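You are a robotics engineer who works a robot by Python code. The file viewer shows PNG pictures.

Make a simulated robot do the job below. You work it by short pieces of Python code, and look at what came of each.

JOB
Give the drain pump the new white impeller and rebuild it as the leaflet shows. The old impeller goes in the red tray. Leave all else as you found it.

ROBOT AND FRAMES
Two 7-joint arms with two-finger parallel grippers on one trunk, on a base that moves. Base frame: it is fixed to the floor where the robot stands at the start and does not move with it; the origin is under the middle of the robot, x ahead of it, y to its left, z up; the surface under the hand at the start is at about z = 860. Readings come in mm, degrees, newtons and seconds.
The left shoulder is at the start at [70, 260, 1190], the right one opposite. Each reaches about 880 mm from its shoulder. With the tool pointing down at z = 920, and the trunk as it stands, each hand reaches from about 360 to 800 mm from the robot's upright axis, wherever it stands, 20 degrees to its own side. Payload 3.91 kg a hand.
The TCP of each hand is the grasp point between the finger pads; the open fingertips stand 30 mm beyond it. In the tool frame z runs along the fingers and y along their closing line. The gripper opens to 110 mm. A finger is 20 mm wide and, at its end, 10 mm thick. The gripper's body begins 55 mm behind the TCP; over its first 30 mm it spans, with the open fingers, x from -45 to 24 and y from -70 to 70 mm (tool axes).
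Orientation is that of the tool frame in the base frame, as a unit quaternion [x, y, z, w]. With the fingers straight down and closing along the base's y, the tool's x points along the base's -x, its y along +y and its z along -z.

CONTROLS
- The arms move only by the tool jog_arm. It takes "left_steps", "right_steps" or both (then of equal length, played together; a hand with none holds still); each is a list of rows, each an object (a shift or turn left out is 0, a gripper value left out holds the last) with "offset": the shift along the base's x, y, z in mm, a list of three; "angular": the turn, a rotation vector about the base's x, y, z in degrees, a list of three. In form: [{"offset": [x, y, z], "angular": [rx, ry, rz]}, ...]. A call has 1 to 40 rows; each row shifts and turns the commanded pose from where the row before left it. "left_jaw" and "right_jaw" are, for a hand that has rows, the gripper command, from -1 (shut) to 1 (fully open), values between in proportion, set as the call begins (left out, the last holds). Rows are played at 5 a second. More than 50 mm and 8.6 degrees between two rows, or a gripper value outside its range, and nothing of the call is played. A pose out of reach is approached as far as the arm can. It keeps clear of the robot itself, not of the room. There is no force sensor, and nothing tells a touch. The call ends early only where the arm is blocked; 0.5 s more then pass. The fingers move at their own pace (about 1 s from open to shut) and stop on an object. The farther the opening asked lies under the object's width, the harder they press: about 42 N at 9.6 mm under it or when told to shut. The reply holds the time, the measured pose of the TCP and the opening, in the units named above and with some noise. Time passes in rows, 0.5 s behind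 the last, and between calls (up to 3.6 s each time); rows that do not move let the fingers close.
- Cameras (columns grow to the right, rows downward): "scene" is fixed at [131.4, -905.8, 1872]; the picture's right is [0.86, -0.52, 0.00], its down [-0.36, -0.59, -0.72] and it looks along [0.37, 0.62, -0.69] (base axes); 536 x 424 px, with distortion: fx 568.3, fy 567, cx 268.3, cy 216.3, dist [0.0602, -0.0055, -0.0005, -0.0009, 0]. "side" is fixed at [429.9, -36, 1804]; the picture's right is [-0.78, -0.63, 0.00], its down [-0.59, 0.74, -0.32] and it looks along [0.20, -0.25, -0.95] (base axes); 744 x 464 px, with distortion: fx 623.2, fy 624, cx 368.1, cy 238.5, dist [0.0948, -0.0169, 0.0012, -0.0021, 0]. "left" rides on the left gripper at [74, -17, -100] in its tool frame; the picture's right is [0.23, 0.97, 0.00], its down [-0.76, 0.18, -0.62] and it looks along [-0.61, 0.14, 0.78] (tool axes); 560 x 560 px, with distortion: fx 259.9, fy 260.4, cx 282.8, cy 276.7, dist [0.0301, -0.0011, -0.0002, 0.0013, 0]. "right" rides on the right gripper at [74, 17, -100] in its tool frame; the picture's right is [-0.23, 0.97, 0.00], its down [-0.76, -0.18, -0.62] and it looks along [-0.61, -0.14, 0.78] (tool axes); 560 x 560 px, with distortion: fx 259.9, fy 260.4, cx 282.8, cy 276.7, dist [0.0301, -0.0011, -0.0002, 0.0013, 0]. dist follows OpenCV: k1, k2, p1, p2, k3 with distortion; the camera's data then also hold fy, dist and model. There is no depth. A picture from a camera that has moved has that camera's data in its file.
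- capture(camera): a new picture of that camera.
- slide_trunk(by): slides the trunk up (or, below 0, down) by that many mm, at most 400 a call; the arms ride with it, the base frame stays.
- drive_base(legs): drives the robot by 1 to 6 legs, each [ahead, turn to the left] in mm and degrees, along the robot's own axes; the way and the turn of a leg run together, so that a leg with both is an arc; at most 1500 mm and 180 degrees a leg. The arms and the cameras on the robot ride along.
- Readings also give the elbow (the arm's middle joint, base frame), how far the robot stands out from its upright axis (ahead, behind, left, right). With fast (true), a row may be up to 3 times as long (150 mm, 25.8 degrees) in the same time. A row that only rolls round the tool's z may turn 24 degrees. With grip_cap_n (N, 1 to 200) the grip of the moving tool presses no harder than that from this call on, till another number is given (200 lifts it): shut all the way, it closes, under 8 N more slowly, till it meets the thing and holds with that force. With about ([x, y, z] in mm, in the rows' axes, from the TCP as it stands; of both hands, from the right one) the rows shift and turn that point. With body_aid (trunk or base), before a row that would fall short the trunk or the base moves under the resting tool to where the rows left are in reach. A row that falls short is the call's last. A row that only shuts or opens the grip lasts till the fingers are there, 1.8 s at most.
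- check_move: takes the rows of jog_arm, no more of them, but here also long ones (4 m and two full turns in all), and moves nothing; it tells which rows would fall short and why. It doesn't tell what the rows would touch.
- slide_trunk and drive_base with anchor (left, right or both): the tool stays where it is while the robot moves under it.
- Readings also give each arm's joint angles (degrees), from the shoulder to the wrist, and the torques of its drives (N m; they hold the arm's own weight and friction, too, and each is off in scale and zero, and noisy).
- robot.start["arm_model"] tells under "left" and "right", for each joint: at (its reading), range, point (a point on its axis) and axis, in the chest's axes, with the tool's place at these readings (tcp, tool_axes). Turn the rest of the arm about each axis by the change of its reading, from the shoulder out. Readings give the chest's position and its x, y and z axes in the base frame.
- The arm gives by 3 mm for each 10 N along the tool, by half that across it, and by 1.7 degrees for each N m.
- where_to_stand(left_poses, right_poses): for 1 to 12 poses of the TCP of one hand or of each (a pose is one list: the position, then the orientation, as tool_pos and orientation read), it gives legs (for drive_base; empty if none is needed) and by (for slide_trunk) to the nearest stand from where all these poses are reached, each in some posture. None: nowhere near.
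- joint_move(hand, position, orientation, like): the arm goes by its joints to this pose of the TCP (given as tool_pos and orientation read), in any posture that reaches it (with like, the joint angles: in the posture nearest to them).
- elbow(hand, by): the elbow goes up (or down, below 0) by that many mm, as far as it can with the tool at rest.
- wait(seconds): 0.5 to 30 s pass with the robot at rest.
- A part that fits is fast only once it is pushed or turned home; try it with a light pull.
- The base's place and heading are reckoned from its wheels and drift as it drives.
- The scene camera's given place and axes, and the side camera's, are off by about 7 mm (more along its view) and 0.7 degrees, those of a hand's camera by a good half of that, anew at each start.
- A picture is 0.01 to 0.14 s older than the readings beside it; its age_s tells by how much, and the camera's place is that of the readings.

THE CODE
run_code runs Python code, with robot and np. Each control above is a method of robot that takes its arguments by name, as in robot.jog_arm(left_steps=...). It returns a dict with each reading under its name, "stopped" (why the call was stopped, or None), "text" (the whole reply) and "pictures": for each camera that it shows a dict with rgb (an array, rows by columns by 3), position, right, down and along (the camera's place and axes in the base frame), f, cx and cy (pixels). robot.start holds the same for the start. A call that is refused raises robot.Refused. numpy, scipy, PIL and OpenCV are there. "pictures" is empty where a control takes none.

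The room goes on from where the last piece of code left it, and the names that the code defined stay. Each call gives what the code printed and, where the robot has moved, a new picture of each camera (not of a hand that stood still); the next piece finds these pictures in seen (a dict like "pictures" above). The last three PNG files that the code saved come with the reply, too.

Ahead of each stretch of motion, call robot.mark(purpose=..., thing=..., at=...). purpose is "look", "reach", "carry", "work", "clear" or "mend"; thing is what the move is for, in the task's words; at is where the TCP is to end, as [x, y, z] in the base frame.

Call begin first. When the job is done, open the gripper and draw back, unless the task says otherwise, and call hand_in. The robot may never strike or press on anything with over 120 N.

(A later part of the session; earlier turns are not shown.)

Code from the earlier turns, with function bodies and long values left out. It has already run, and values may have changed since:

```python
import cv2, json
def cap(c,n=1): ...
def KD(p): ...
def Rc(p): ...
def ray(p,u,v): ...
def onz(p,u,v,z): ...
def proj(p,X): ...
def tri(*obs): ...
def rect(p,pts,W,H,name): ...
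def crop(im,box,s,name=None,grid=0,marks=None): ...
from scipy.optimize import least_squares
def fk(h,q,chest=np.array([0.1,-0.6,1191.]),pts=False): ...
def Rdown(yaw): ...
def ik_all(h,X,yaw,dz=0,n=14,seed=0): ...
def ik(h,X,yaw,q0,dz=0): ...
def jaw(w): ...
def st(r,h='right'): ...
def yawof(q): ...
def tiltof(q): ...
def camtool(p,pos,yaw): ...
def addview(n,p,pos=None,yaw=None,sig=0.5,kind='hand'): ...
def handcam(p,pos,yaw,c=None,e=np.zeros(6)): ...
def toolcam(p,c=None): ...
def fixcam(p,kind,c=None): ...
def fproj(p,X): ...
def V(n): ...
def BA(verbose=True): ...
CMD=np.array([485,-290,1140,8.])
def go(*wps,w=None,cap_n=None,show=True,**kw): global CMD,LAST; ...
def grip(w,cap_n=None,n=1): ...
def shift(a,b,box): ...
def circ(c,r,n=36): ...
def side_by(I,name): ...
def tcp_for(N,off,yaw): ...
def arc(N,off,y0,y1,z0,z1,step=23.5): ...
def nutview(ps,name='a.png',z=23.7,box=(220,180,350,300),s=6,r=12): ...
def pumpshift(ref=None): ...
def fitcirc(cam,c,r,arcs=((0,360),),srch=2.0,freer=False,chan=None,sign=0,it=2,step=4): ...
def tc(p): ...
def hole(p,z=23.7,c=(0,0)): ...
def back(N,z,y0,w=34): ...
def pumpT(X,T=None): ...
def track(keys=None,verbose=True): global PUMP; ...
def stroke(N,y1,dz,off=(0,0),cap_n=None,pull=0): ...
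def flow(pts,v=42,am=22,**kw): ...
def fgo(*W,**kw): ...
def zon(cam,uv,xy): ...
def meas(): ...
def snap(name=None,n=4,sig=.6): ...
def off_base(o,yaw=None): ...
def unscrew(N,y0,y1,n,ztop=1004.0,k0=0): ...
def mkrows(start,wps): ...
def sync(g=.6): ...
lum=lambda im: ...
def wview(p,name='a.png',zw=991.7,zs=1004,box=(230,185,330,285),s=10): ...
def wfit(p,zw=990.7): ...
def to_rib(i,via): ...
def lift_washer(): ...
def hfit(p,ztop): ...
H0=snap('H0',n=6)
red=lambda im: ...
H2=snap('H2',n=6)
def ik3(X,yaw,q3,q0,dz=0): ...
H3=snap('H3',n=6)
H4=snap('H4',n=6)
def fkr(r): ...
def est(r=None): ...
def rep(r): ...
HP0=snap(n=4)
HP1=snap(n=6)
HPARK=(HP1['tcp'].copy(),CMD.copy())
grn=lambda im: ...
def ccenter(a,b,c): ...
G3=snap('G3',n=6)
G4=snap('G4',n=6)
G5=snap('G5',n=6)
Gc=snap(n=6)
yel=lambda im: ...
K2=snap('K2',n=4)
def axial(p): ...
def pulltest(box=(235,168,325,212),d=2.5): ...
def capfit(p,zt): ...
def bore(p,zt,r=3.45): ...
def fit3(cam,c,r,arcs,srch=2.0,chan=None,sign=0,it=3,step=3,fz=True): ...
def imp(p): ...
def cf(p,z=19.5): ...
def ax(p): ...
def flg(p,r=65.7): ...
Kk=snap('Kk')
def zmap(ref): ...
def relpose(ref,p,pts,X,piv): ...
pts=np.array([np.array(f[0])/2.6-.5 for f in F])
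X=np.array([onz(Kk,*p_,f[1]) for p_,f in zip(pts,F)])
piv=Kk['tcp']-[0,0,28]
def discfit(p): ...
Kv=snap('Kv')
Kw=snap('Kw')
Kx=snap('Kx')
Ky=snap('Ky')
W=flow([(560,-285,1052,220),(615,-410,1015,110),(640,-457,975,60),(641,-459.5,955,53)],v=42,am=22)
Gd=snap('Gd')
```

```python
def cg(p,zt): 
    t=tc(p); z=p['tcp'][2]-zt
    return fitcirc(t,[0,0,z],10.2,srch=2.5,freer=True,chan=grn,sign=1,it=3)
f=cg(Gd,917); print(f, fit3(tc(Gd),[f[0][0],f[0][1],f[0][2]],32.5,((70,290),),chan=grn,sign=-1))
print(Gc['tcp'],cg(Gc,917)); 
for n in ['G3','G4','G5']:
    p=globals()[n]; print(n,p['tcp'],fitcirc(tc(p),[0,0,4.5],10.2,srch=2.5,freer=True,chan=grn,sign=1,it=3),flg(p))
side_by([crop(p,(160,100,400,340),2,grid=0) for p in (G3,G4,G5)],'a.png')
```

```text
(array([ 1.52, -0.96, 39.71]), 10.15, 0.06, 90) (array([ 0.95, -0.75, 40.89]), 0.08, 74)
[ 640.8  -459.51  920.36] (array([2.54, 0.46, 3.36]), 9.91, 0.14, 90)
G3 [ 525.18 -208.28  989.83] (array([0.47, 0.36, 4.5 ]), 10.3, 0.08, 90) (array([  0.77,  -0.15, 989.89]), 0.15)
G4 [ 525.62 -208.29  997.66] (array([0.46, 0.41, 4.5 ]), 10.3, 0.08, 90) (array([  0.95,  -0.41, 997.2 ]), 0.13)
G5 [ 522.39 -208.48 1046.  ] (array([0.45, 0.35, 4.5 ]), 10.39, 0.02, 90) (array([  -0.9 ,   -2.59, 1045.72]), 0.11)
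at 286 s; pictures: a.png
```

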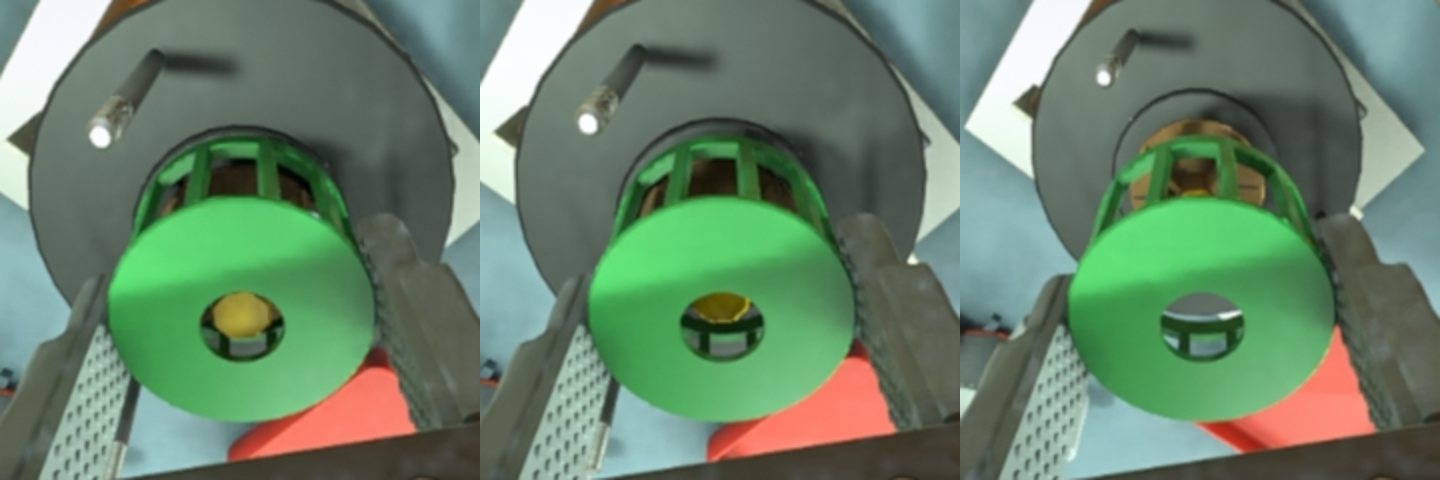

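```python
d=off_base((0.5,-1.1))
r=go((CMD[0]+d[0],CMD[1]+d[1],920,53,25)); Ge=snap('Ge'); print(est(),Ge['tcp'])
def cgi(p): return fitcirc(tc(p),[0,0,4.5],10.2,srch=2.5,freer=True,chan=grn,sign=1,it=3)
print(cgi(Ge),cgi(Gc))
```

```text
t 287.4 cmd [ 641.6 -460.6  920.    53. ] err [-1.4 -1.2 -1.9] fk [-1.3  0.7 -2.1] dyaw 0.33 tilt [ 0.1 -0.2] open 81.7 q7 65.3 tq [18.08 -3.04  5.71 -2.33  0.07 -0.01  0.04] ch [53.2, -0.1, 1188.6]
[[-1.4  -1.2  -1.9 ]
 [-1.27  0.73 -2.06]
 [ 0.41  0.47 -1.4 ]] [ 640.85 -460.6   918.21]
(array([-0.1 ,  1.28,  4.5 ]), 10.31, 0.11, 90) (array([1.93, 0.35, 4.5 ]), 9.88, 0.14, 90)
at 287 s; pictures: scene, right, side
```

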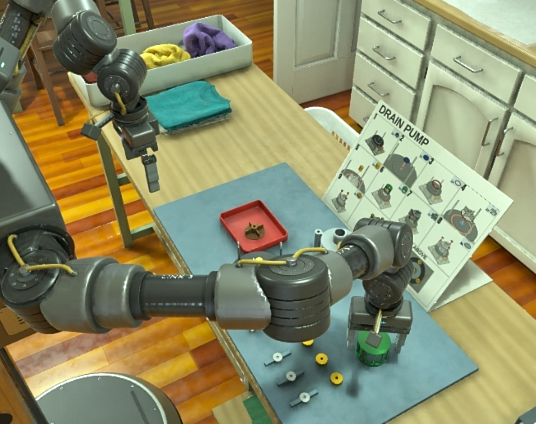

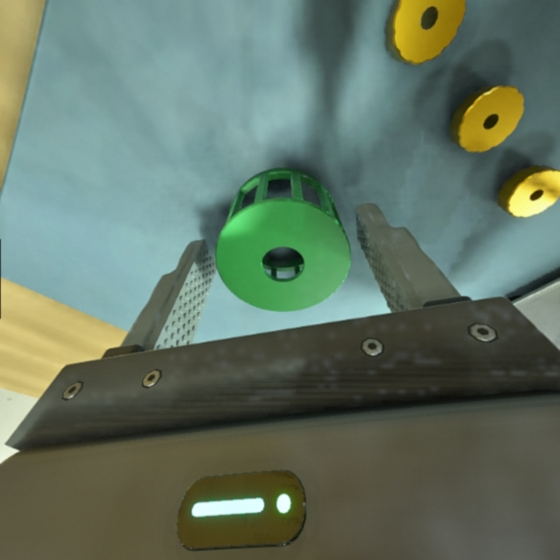

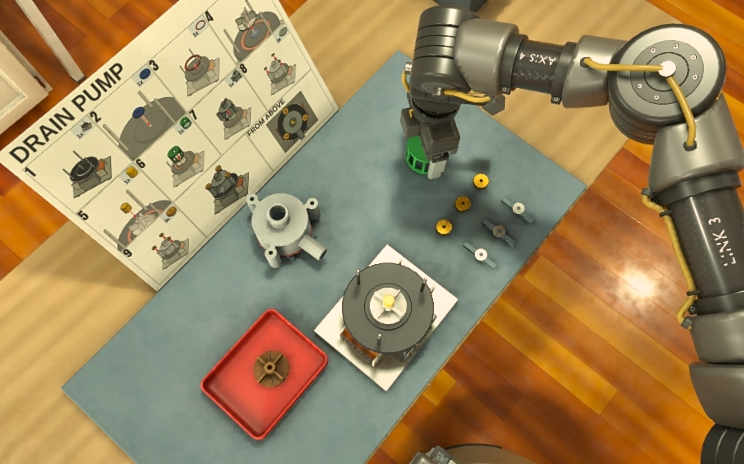

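```python
d=off_base((-0.3,0.6))
r=go((CMD[0]+d[0],CMD[1]+d[1],CMD[2],53),w=0,cap_n=15); Gf=snap('Gf'); print(Gf['tcp'],cgi(Gf))
assert 62<r['right_opening']<67
robot.mark(purpose='carry',thing='green cage',at=[525.3,-208.2,990])
W=flow([(640,-457,965,53),(615,-400,1045,53),(560,-275,1072,53),(528,-213,1068,53),(525.3,-208.3,1040,53)],v=42,am=8.3)
r=go(*W); Gg=snap('Gg'); print(est(),Gg['tcp'],cgi(Gg),flg(Gg))
side_by([crop(p,(160,100,400,340),3,grid=0) for p in (Gg,G5)],'a.png')
```

```text
t 289.4 cmd [ 641.3 -460.   920.    53. ] err [-0.7 -0.2 -0.3] fk [-0.7  0.7 -0.8] dyaw 0.33 tilt [-0.05 -0.15] open 64.2 q7 65.4 tq [17.79 -2.36  5.58 -2.49 -0.01 -0.1  -0.02] ch [53.4, -0.1, 1188.6]
[ 640.9  -459.4   919.47] (array([1.34, 0.28, 4.5 ]), 9.9, 0.11, 90)
t 292.3 cmd [ 525.3 -208.3 1040.    53. ] err [-2.9 -1.1  0.7] fk [-3.8 -0.5  0.5] dyaw 0.23 tilt [ 0.1 -0.2] open 64.2 q7 122.8 tq [16.   -1.81  5.72 -2.97 -0.03 -0.05  0.08] ch [52.5, 0.2, 1190.9]
[[-2.9  -1.1   0.7 ]
 [-3.79 -0.54  0.52]
 [-1.29 -0.53  1.  ]] [ 522.64 -209.02 1040.74] (array([0.78, 0.21, 4.5 ]), 10.42, 0.04, 90) (array([  -2.25,   -0.14, 1040.8 ]), 0.14)
at 292 s; pictures: scene, right, side, a.png
```

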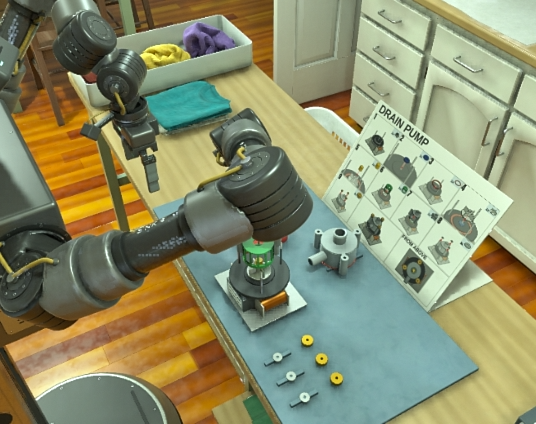

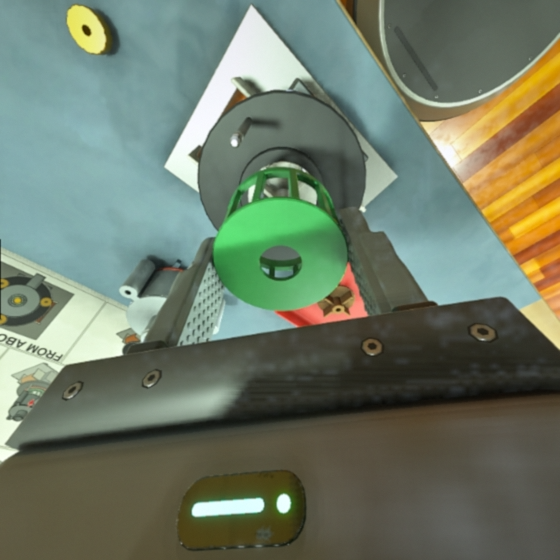

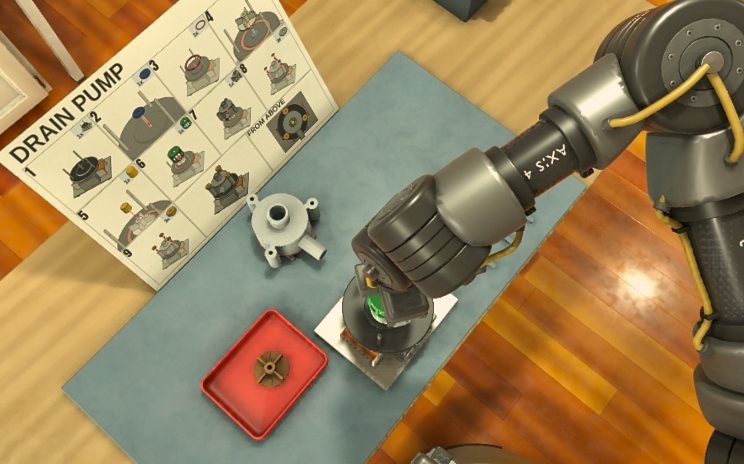

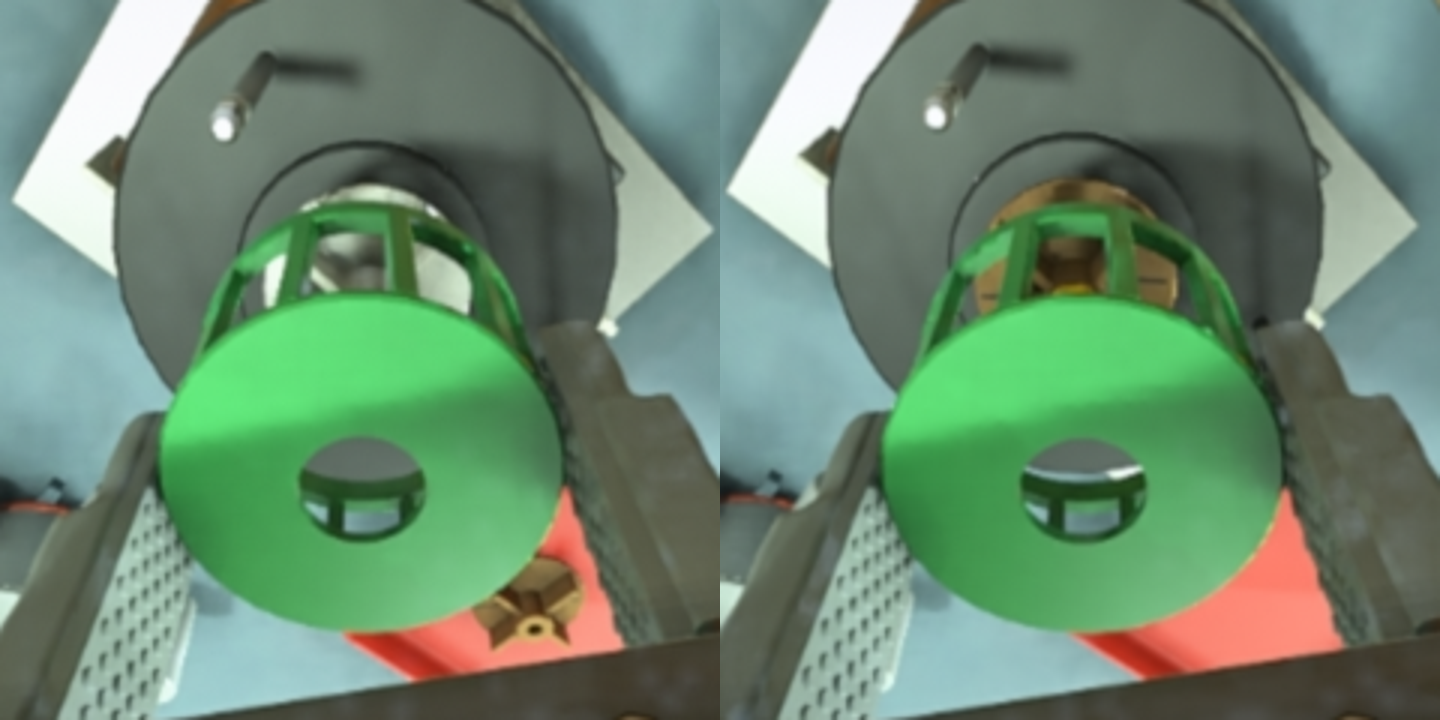

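```python
d=off_base((-3.0,0.15))
r=go((CMD[0]+d[0],CMD[1]+d[1],1014,53,14)); Gh=snap('Gh'); print(Gh['tcp'],cgi(Gh),flg(Gh))
```

```text
t 293.1 cmd [ 527.  -205.8 1014.    53. ] err [-3.   0.6 -0.8] fk [-2.9 -0.1 -0.4] dyaw 0.33 tilt [-0.05 -0.15] open 64.2 q7 123.2 tq [15.6  -1.66  6.33 -2.59  0.03 -0.17  0.04] ch [52.9, -0.1, 1191.0]
[ 525.02 -205.42 1013.14] (array([0.75, 0.21, 4.5 ]), 10.38, 0.07, 90) (array([   2.56,   -0.37, 1014.1 ]), 0.12)
at 293 s; pictures: scene, right, side
```

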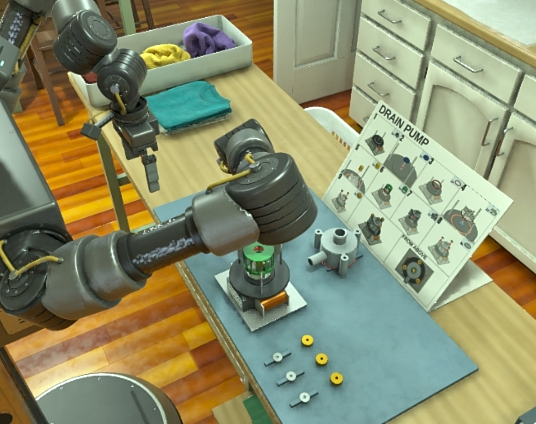

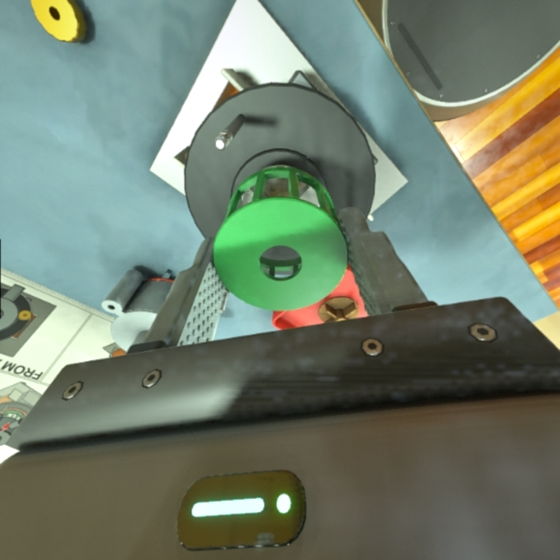

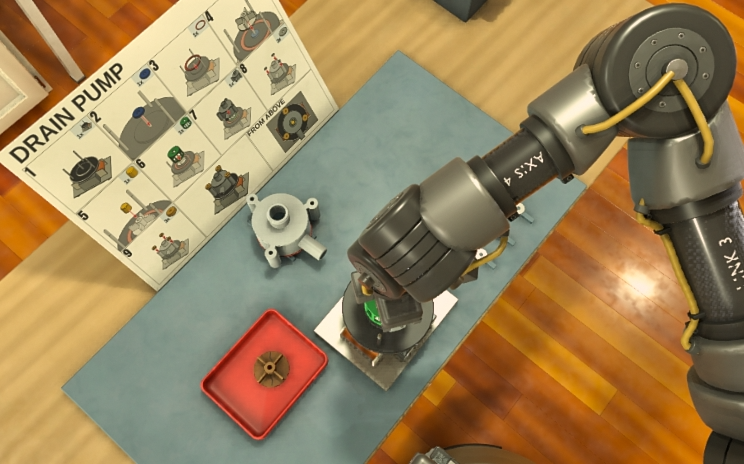

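```python
d=off_base((0.9,-0.05))
r=go((CMD[0]+d[0],CMD[1]+d[1],1008,53),(CMD[0]+d[0],CMD[1]+d[1],993,53,8)); Gi=snap('Gi'); print(Gi['tcp'],cgi(Gi),flg(Gi))
```

```text
t 294.1 cmd [ 526.5 -206.5  993.    53. ] err [-1.7 -0.6 -1.1] fk [-1.8 -0.3 -1.3] dyaw 0.33 tilt [-0.05 -0.15] open 64.2 q7 123.2 tq [16.23 -1.33  6.35 -1.81  0.06 -0.15  0.03] ch [53.0, -0.1, 1190.9]
[ 525.77 -206.65  991.95] (array([0.81, 0.23, 4.5 ]), 10.41, 0.08, 90) (array([  1.78,   0.75, 993.03]), 0.11)
at 294 s; pictures: scene, right, side
```

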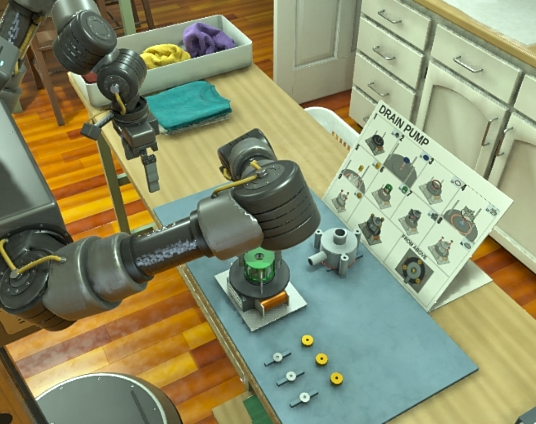

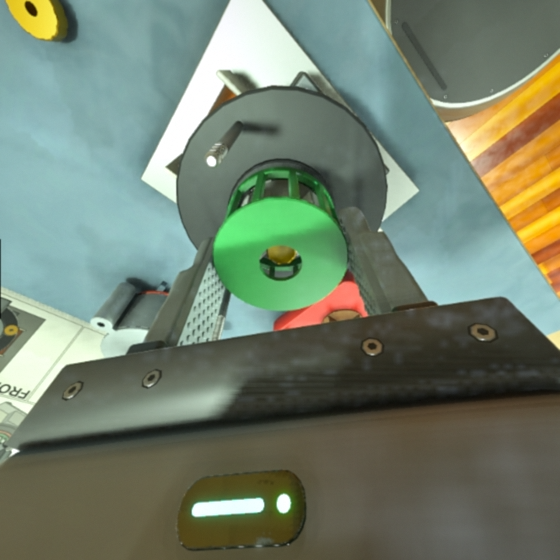

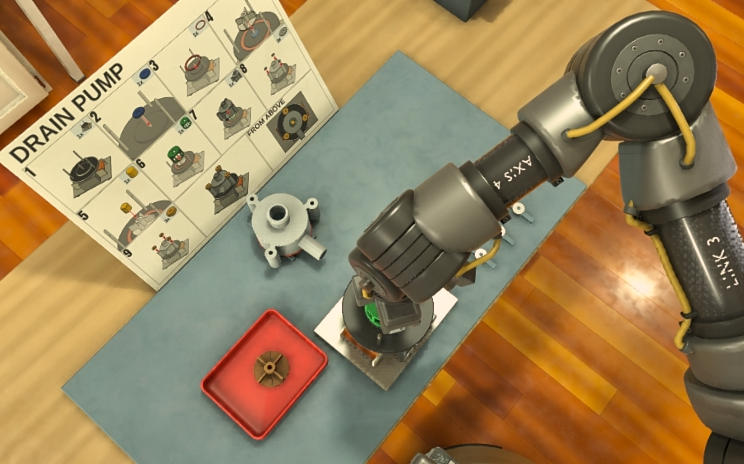

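```python
d=off_base((0.6,0.7))
r=go((CMD[0]+d[0],CMD[1]+d[1],991.5,53),(CMD[0]+d[0],CMD[1]+d[1],988.3,53)); Gj=snap('Gj'); print(Gj['tcp'],cgi(Gj),flg(Gj))
side_by([crop(p,(190,130,370,330),4,grid=20) for p in (Gj,G3)],'a.png')
```

```text
t 295.0 cmd [ 525.6 -206.6  988.3   53. ] err [-1.7 -0.2 -0.2] fk [-1.6  0.6  0.2] dyaw 0.33 tilt [-0.05 -0.15] open 64.2 q7 123.3 tq [15.56 -0.62  5.8  -1.69  0.11 -0.23  0.08] ch [52.4, 0.0, 1191.0]
[ 524.84 -206.08  988.51] (array([0.73, 0.24, 4.5 ]), 10.45, 0.08, 90) (array([  2.29,  -0.55, 989.44]), 0.13)
at 295 s; pictures: scene, right, side, a.png
```

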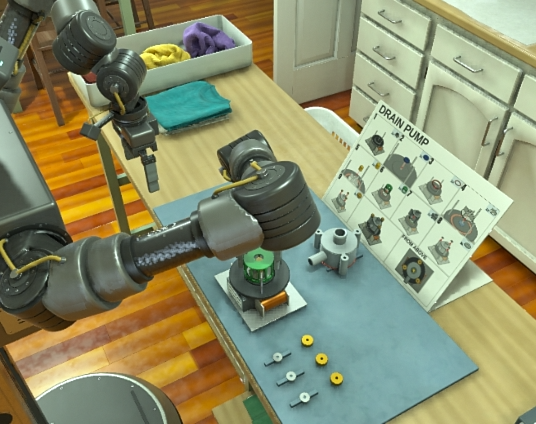

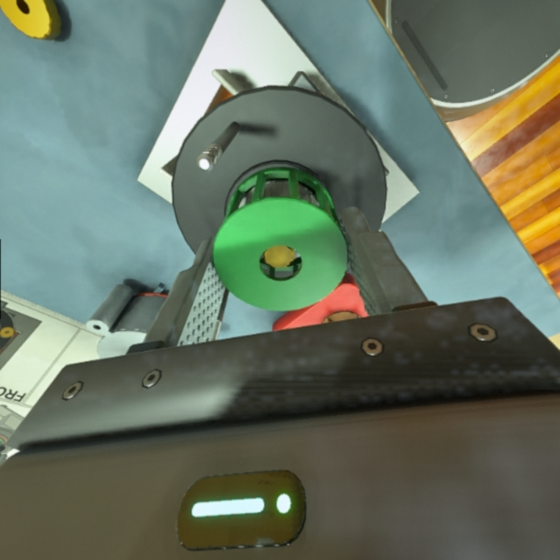

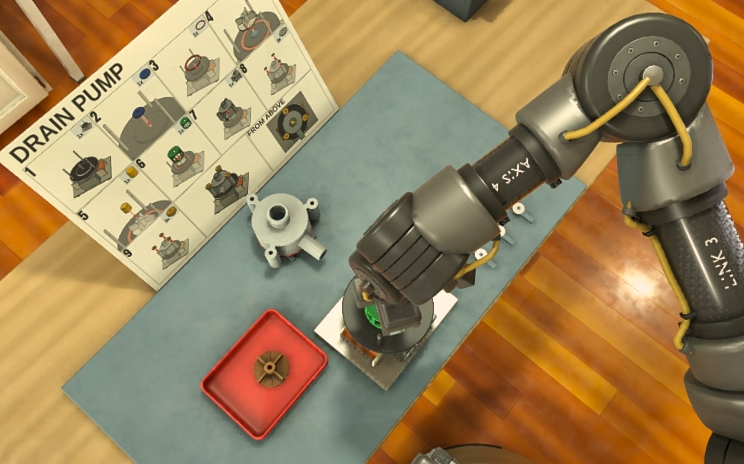

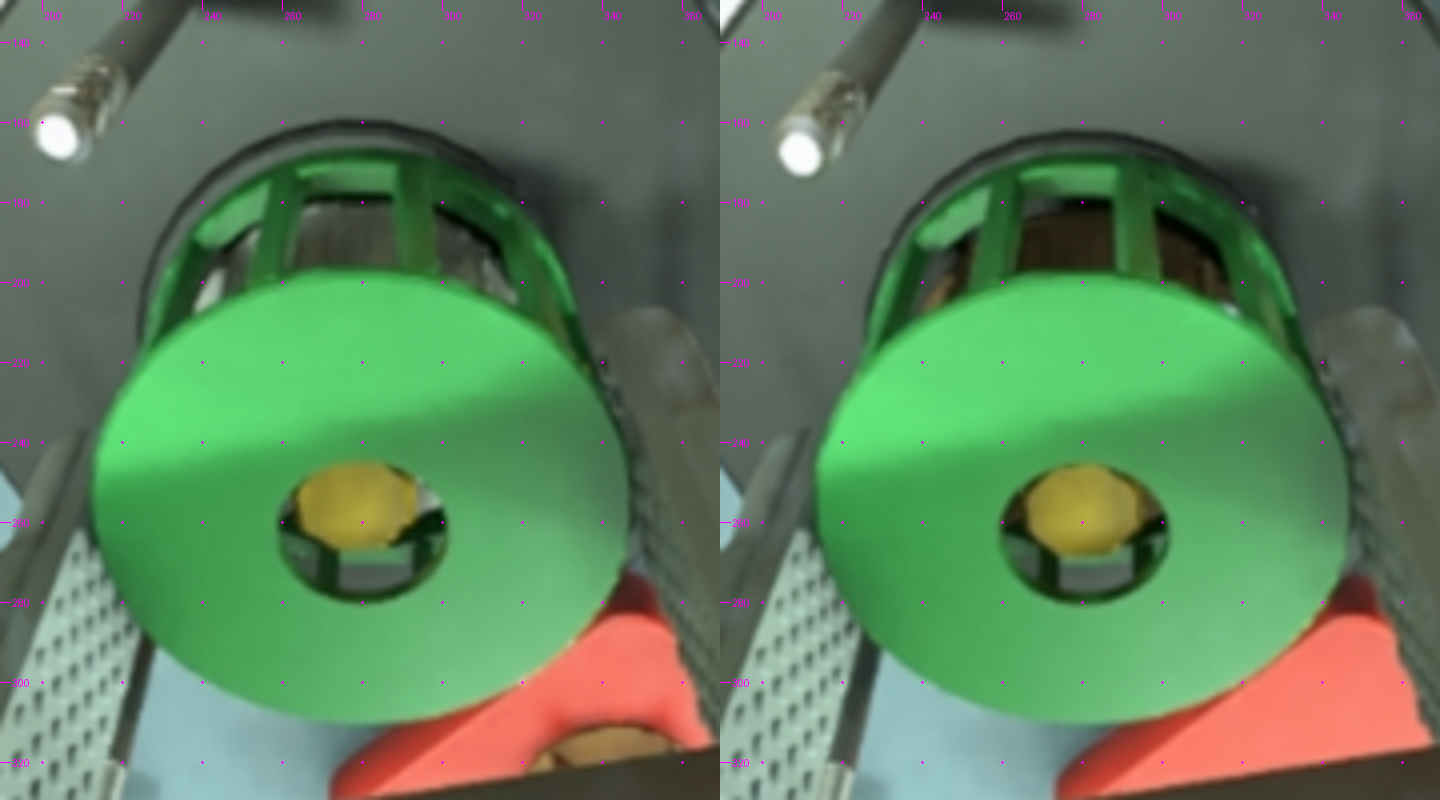

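```python
d=off_base((1.0,-0.2))
r=go((CMD[0]+d[0],CMD[1]+d[1],988.0,53)); Gk=snap('Gk'); print(Gk['tcp'],cgi(Gk),flg(Gk))
print(HP0['tcp'],HP0['yaw'],HP1['tcp'],HP1['yaw'],HPARK)
side_by([crop(p,(190,130,370,330),4,grid=20) for p in (Gk,G3)],'a.png')
side_by([crop(p,(0,0,560,420),1.4) for p in (HP0,HP1)],'b.png')
```

```text
t 295.4 cmd [ 525.2 -207.5  988.    53. ] err [-1.3  0.7  0.2] fk [-1.   1.6  1.1] dyaw 0.33 tilt [-0.05 -0.15] open 64.2 q7 123.3 tq [15.28 -1.07  5.19 -0.48 -0.3  -0.05  0.01] ch [52.5, 0.1, 1191.0]
[ 524.88 -206.06  988.72] (array([0.77, 0.25, 4.5 ]), 10.43, 0.08, 90) (array([  2.31,  -0.56, 989.44]), 0.14)
[ 735.04 -214.04  925.05] 3.436712571747165 [ 735.33 -214.05  922.23] 3.436712571747165 (array([ 735.33, -214.05,  922.23]), array([ 735.5, -212.5,  923.8,    3. ]))
at 295 s; pictures: scene, side, a.png, b.png
```

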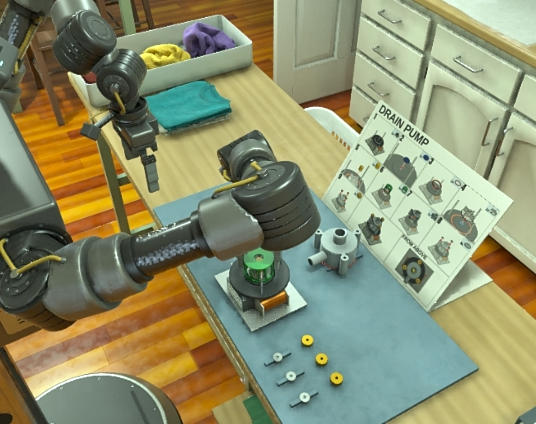

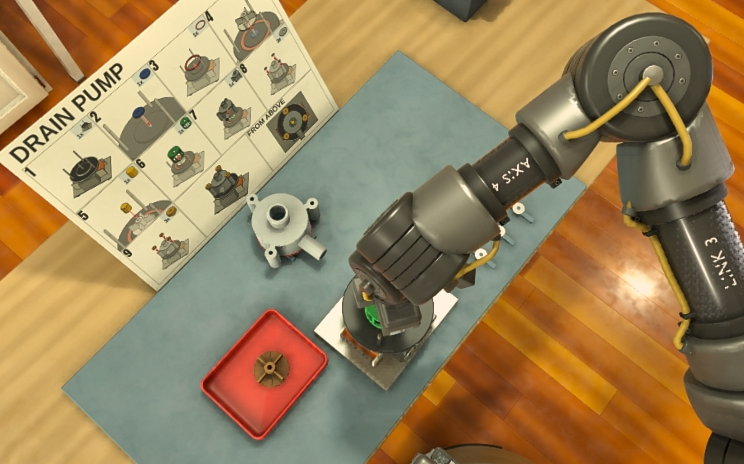

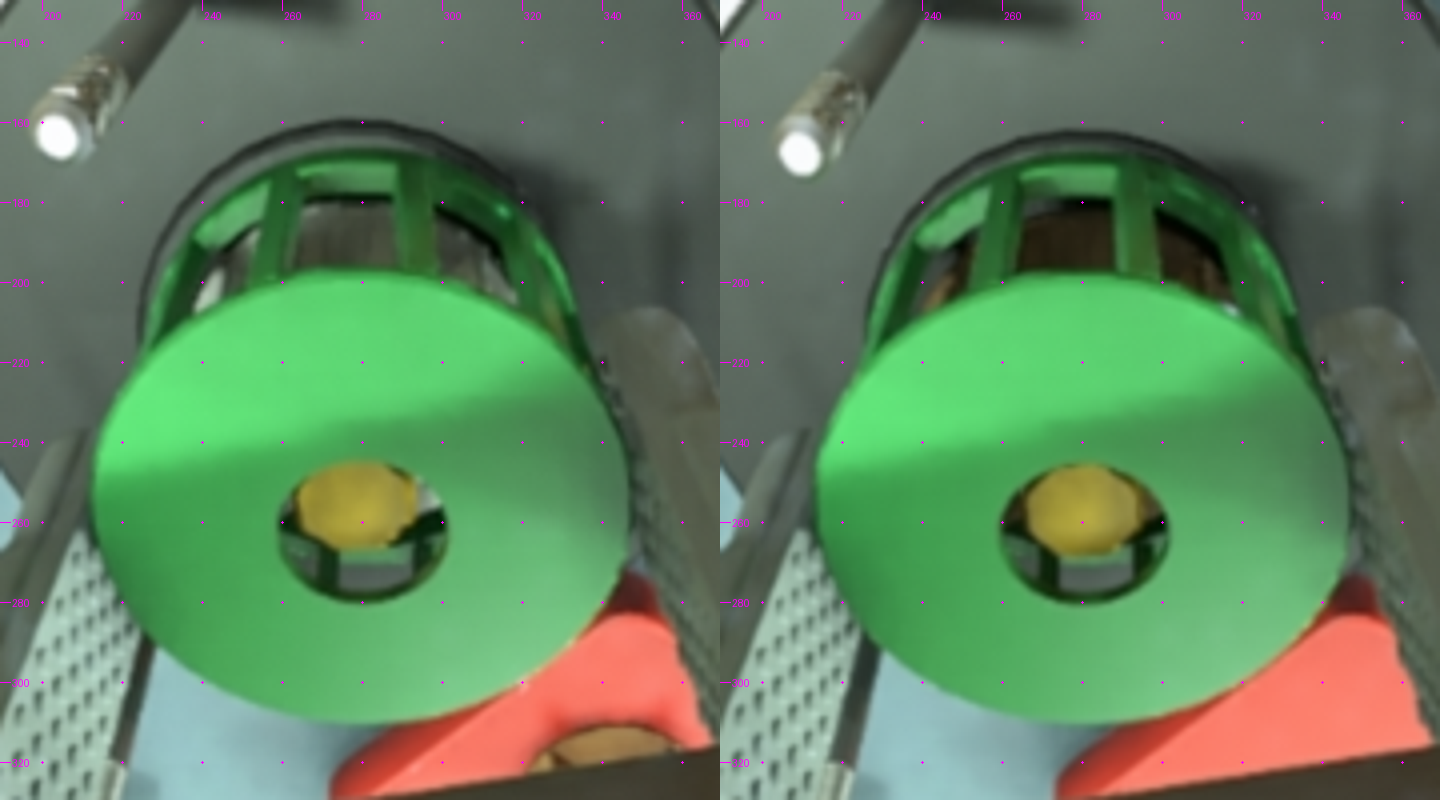

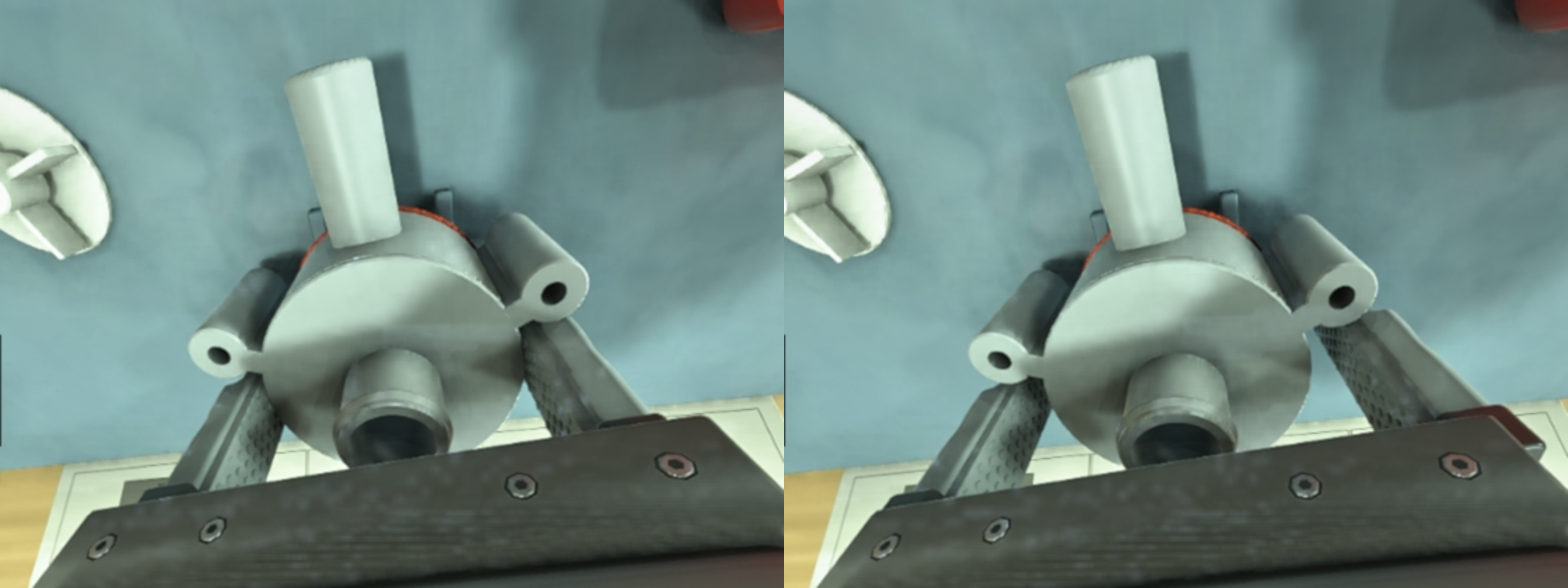

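```python
r=go((CMD[0],CMD[1],989.9,53)); Gl=snap('Gl'); print(Gl['tcp'],cgi(Gl),flg(Gl))
```

```text
t 295.9 cmd [ 525.2 -207.5  989.9   53. ] err [-0.7  0.6 -0.3] fk [-1.7  1.1 -1.3] dyaw 0.33 tilt [-0.05 -0.15] open 64.2 q7 123.3 tq [16.05 -0.55  5.5  -1.01 -0.27 -0.07  0.07] ch [52.8, 0.0, 1190.9]
[ 524.66 -206.36  988.85] (array([0.73, 0.22, 4.5 ]), 10.45, 0.08, 90) (array([  1.73,  -0.56, 989.4 ]), 0.13)
at 296 s; pictures: scene, side
```

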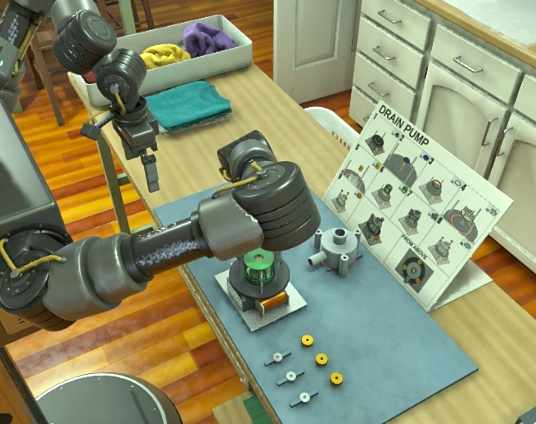

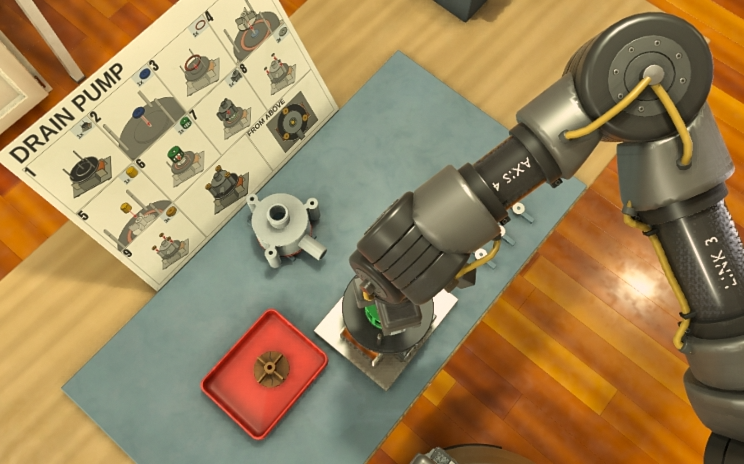

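```python
robot.mark(purpose='clear',thing='green cage',at=[526,-207,1045])
go(tuple(CMD),w=80,cap_n=200); Gm=snap('Gm',2); print(cgi(Gm),flg(Gm))
go(*flow([(525.2,-207.3,1025,53),(533,-207.5,1048,50)],v=42,am=8.3)[:-1],show=False)
robot.mark(purpose='reach',thing='housing',at=[735.2,-214,925])
W=flow([(610,-210,1054,28),(700,-213,1020,7),(735.5,-213.5,990,3),(735.5,-213.5,972,3)],v=42,am=8.3)
r=go(*W,w=104); Ha=snap('Ha'); print(est(),Ha['tcp'])
crop(Ha,(100,20,460,360),3,'a.png',grid=20)
```

```text
t 296.7 cmd [ 525.2 -207.5  989.9   53. ] err [-0.6  0.1 -0.5] fk [-1.   0.6 -1.1] dyaw 0.33 tilt [-0.05 -0.15] open 80.2 q7 123.2 tq [15.98 -0.52  6.04 -2.05  0.03 -0.04  0.07] ch [52.9, 0.0, 1190.9]
(array([0.49, 0.47, 4.5 ]), 10.42, 0.07, 90) (array([  1.11,  -0.01, 989.18]), 0.15)
t 299.9 cmd [ 735.5 -213.5  972.     3. ] err [-1.5 -2.   0. ] fk [-0.6 -2.4  0.4] dyaw 0.32 tilt [-0.34 -0.24] open 104.3 q7 129.8 tq [22.45  0.8   3.61 -4.46  0.07 -0.07  0.08] ch [53.4, -1.7, 1190.8]
[[-1.5  -2.    0.  ]
 [-0.58 -2.36  0.4 ]
 [ 1.29 -2.8   0.4 ]] [ 735.23 -215.89  972.27]
at 300 s; pictures: scene, right, side, a.png
```

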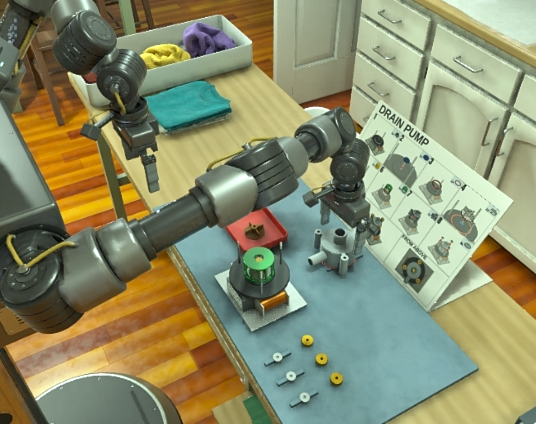

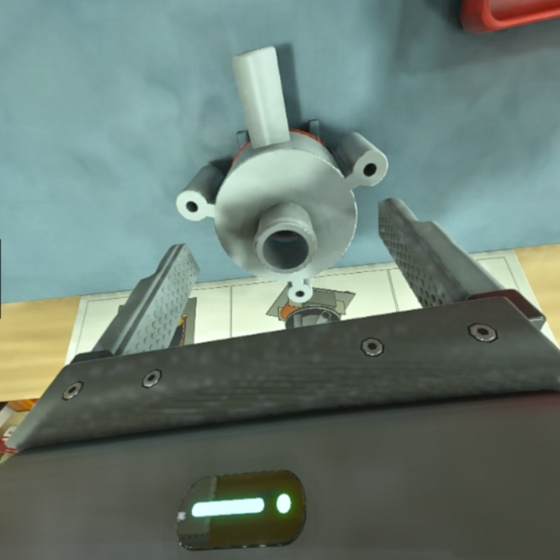

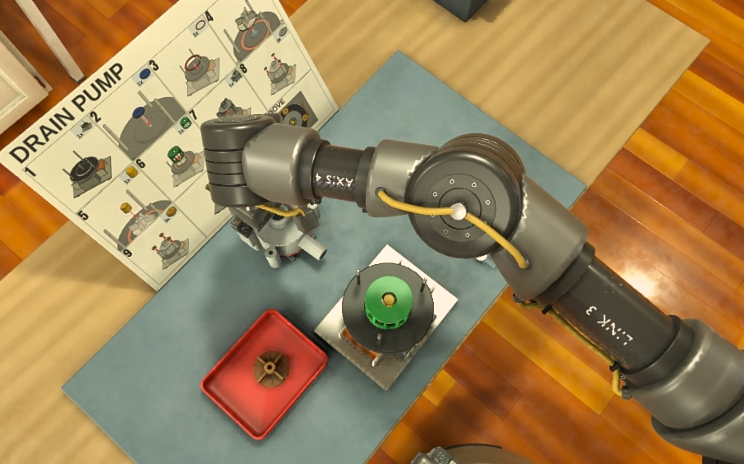

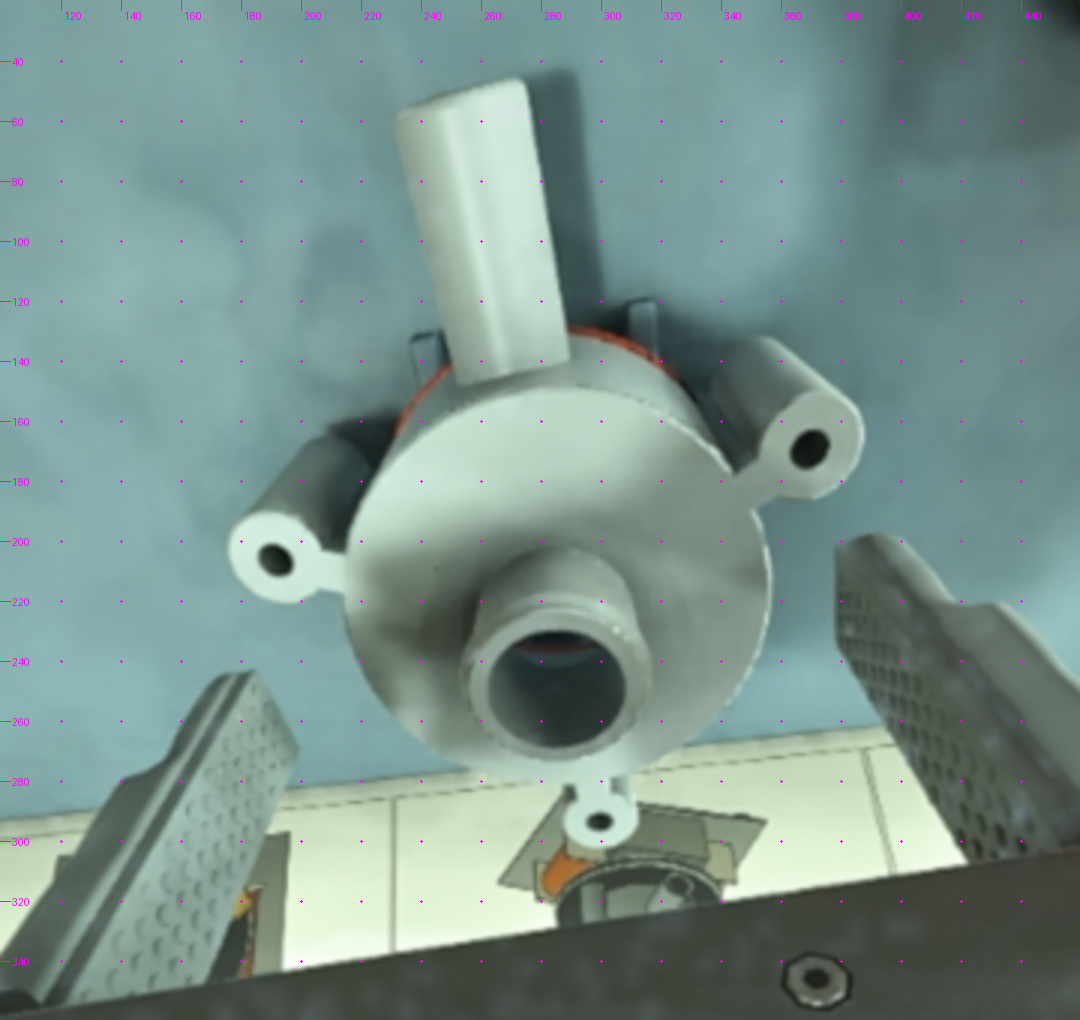

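```python
def bosses(p,uvs,z):
    t=tc(p); out=[]
    for uv in uvs:
        c=onz(t,*uv,z); f=fitcirc(t,c,3.25,srch=1.5,freer=True,chan=lum,sign=1,it=3); out.append(np.r_[f[0][:2],f[1]])
    return np.array(out)
b=bosses(Ha,[(191.3,206),(369.5,169),(299.3,293.3)],Ha['tcp'][2]-930.3); print(b,[np.linalg.norm(b[i,:2]-b[j,:2]).round(2) for i,j in ((0,1),(0,2),(1,2))])
for n in ['H0','H1','H2','H3','H4','HP0','HP1']:
    p=globals()[n]; b0=bosses(p,[(156,253.5),(395,209)] if n!='HP1' else [(153.5,257),(398.5,211)],-5.5 if n!='HP1' else -8); print(n,p['tcp'].round(1),round(p['yaw'],2),b0.ravel(),np.linalg.norm(b0[0,:2]-b0[1,:2]).round(2),b0[:,:2].mean(0),np.degrees(np.arctan2(b0[1,0]-b0[0,0],b0[1,1]-b0[0,1])).round(2))
print(b[:2,:2].mean(0),np.degrees(np.arctan2(b[1,0]-b[0,0],b[1,1]-b[0,1])).round(2))
side_by([crop(p,(100,60,460,340),2,grid=0) for p in (H2,H3)],'a.png');side_by([crop(p,(100,60,460,340),2,grid=0) for p in (H4,H0)],'b.png')
```

```text
[[ 24.67 -46.08   3.17]
 [ 22.46  52.58   3.21]
 [-54.23   1.42   3.03]] [np.float64(98.68), np.float64(92.1), np.float64(92.18)]
code21:16: RuntimeWarning: invalid value encountered in divide
  lo,hi=max(0,i-5),min(len(ts),i+6); w=np.clip(g[lo:hi]-.7*g[i],0,None); pts.append((X[lo:hi]*w[:,None]).sum(0)/w.sum()); ws.append(g[i])
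Traceback (most recent call last):
  File "code135", line 8, in <module>
    p=globals()[n]; b0=bosses(p,[(156,253.5),(395,209)] if n!='HP1' else [(153.5,257),(398.5,211)],-5.5 if n!='HP1' else -8); print(n,p['tcp'].round(1),round(p['yaw'],2),b0.ravel(),np.linalg.norm(b0[0,:2]-b0[1,:2]).round(2),b0[:,:2].mean(0),np.degrees(np.arctan2(b0[1,0]-b0[0,0],b0[1,1]-b0[0,1])).round(2))
                       ~~~~~~^^^^^^^^^^^^^^^^^^^^^^^^^^^^^^^^^^^^^^^^^^^^^^^^^^^^^^^^^^^^^^^^^^^^^^^^^^^^^^^^^^^^^^^^^^^^^^^
  File "code135", line 4, in bosses
    c=onz(t,*uv,z); f=fitcirc(t,c,3.25,srch=1.5,freer=True,chan=lum,sign=1,it=3); out.append(np.r_[f[0][:2],f[1]])
                      ~~~~~~~^^^^^^^^^^^^^^^^^^^^^^^^^^^^^^^^^^^^^^^^^^^^^^^^^^^
  File "code21", line 18, in fitcirc
    s=least_squares(lambda x:np.hypot(pts[:,0]-x[0],pts[:,1]-x[1])-(x[2] if freer else r),[c[0],c[1],r] if freer else c[:2],loss='cauchy',f_scale=.2)
ValueError: Residuals are not finite in the initial point.
at 300 s; pictures: none, as the robot has not moved
```

```python
def spot(p,uv,h=13):
    g=p['rgb'].astype(float).mean(2); u,v=int(round(uv[0])),int(round(uv[1]))
    for it in range(2):
        A=g[v-h:v+h+1,u-h:u+h+1]; lo=np.percentile(A,6); hi=np.percentile(A,60); w=np.clip((hi-A)/(hi-lo),0,1); w=np.clip((w-.25)/.5,0,1)
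        n,lab=cv2.connectedComponents((w>0).astype(np.uint8)); k=lab[h,h] if lab[h,h] else np.bincount(lab[lab>0]).argmax(); w=w*(lab==k)
        yy,xx=np.mgrid[v-h:v+h+1,u-h:u+h+1]; c=np.array([(xx*w).sum(),(yy*w).sum()])/w.sum(); u,v=int(round(c[0])),int(round(c[1]))
    return c
def hpose(p,uvs=((156,253.5),(395,209)),D=98.3):
    t=tc(p); c=[spot(p,uv) for uv in uvs]
    z=least_squares(lambda z:np.linalg.norm(onz(t,*c[0],z[0])-onz(t,*c[1],z[0]))-D,[0.]).x[0]
    A,B=onz(t,*c[0],z),onz(t,*c[1],z); return np.r_[(A+B)[:2]/2,z,np.degrees(np.arctan2(B[0]-A[0],B[1]-A[1]))].round(2),np.round(c,1).ravel()
for n in ['H0','H1','H2','H3','H4','HP0','HP1']:
    p=globals()[n]
    try: print(n,p['tcp'].round(1),round(p['yaw'],2),*hpose(p))
    except Exception as ex: print(n,ex)
print(Ha['tcp'],*hpose(Ha,[(191.3,206),(369.5,169)]))
side_by([crop(p,(100,60,460,340),2,grid=0) for p in (H2,H3)],'a.png');side_by([crop(p,(100,60,460,340),2,grid=0) for p in (H4,H0)],'b.png')
```

```text
H0 [ 525.5 -207.9  982.5] 0.23 [22.8  -0.64 -6.27 -1.  ] [153.4 256.7 391.8 211.6]
H1 [ 525.9 -207.8  986.8] 0.11 [21.29 -2.57 -3.65 -1.36] [153.2 256.4 384.2 214.2]
H2 [ 526.9 -208.2 1039.9] 0.11 [23.35  0.83 -5.55 -1.26] [156.3 253.7 395.2 209.2]
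H3 [ 526.2 -208.1 1058.4] 0.11 [23.36  0.82 -5.55 -1.25] [156.3 253.7 395.2 209.1]
H4 [ 526.1 -207.9 1078.6] 0.23 [23.36  0.83 -5.55 -1.25] [156.3 253.6 395.2 209.1]
HP0 [ 735.  -214.   925.1] 3.44 [23.38  0.82 -5.52 -1.28] [156.2 253.5 395.2 209.1]
HP1 [ 735.3 -214.1  922.2] 3.44 [23.44  0.92 -8.22 -1.33] [153.8 256.9 397.9 212.1]
[ 735.23 -215.89  972.27] [23.76  3.34 41.55 -1.27] [191.6 206.3 369.5 169.3]
at 300 s; pictures: a.png, b.png
```

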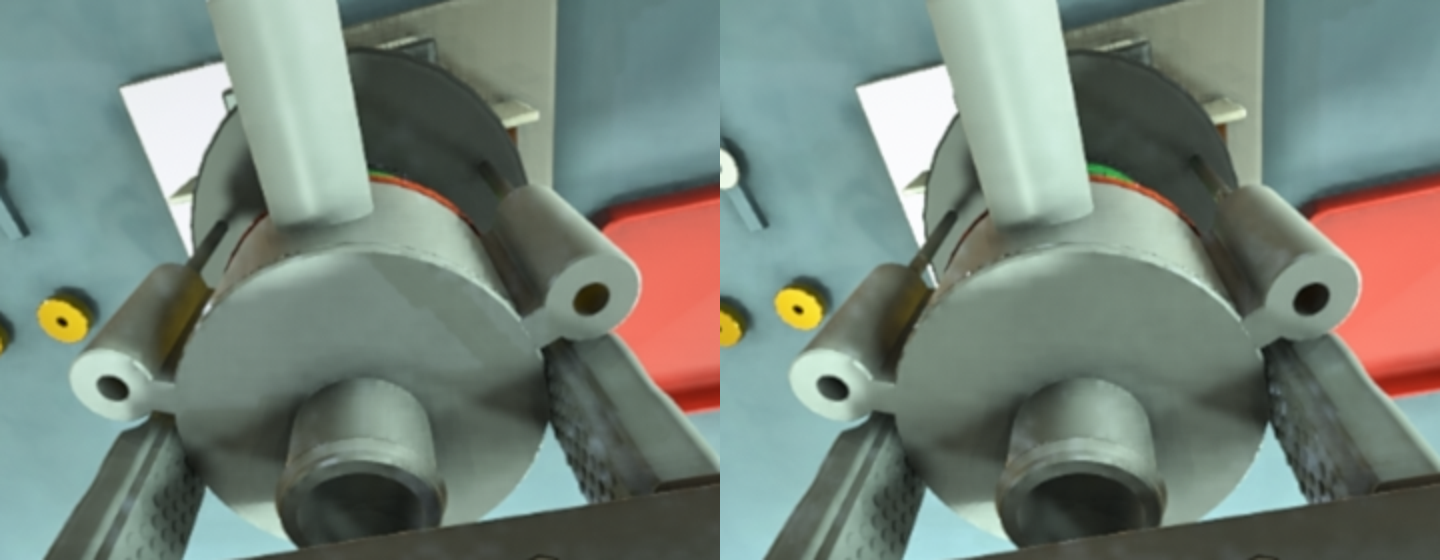

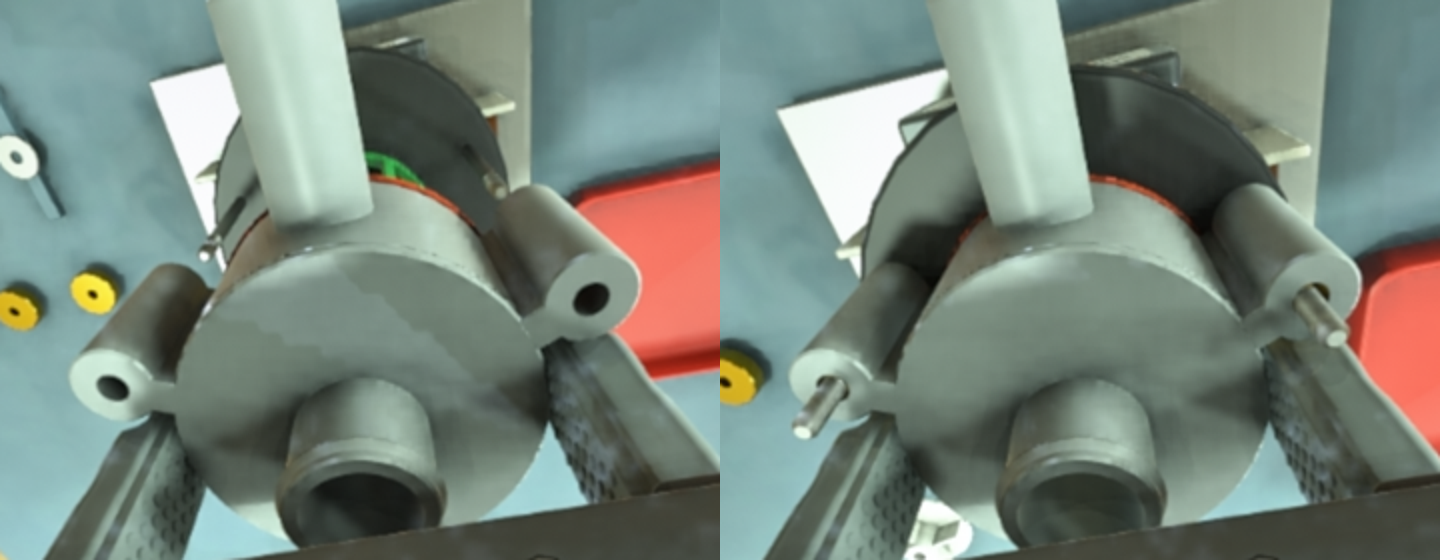

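```python
d=off_base((0.2,2.0))
r=go((CMD[0]+d[0],CMD[1]+d[1],952,3,25),(CMD[0]+d[0],CMD[1]+d[1],925,3,15)); Hb=snap('Hb'); print(Hb['tcp'],*hpose(Hb))
```

```text
t 301.0 cmd [ 735.2 -211.5  925.     3. ] err [-3.6 -1.2 -1.2] fk [-1.7 -2.2 -0.9] dyaw 0.32 tilt [-0.34 -0.24] open 104.3 q7 131.2 tq [22.84  0.85  3.84 -3.43  0.09 -0.15  0.04] ch [53.9, -1.3, 1190.8]
[ 733.51 -213.12  924.2 ] [22.34 -0.26 -7.04 -1.42] [153.7 257.8 393.4 214.3]
at 301 s; pictures: scene, right, side
```

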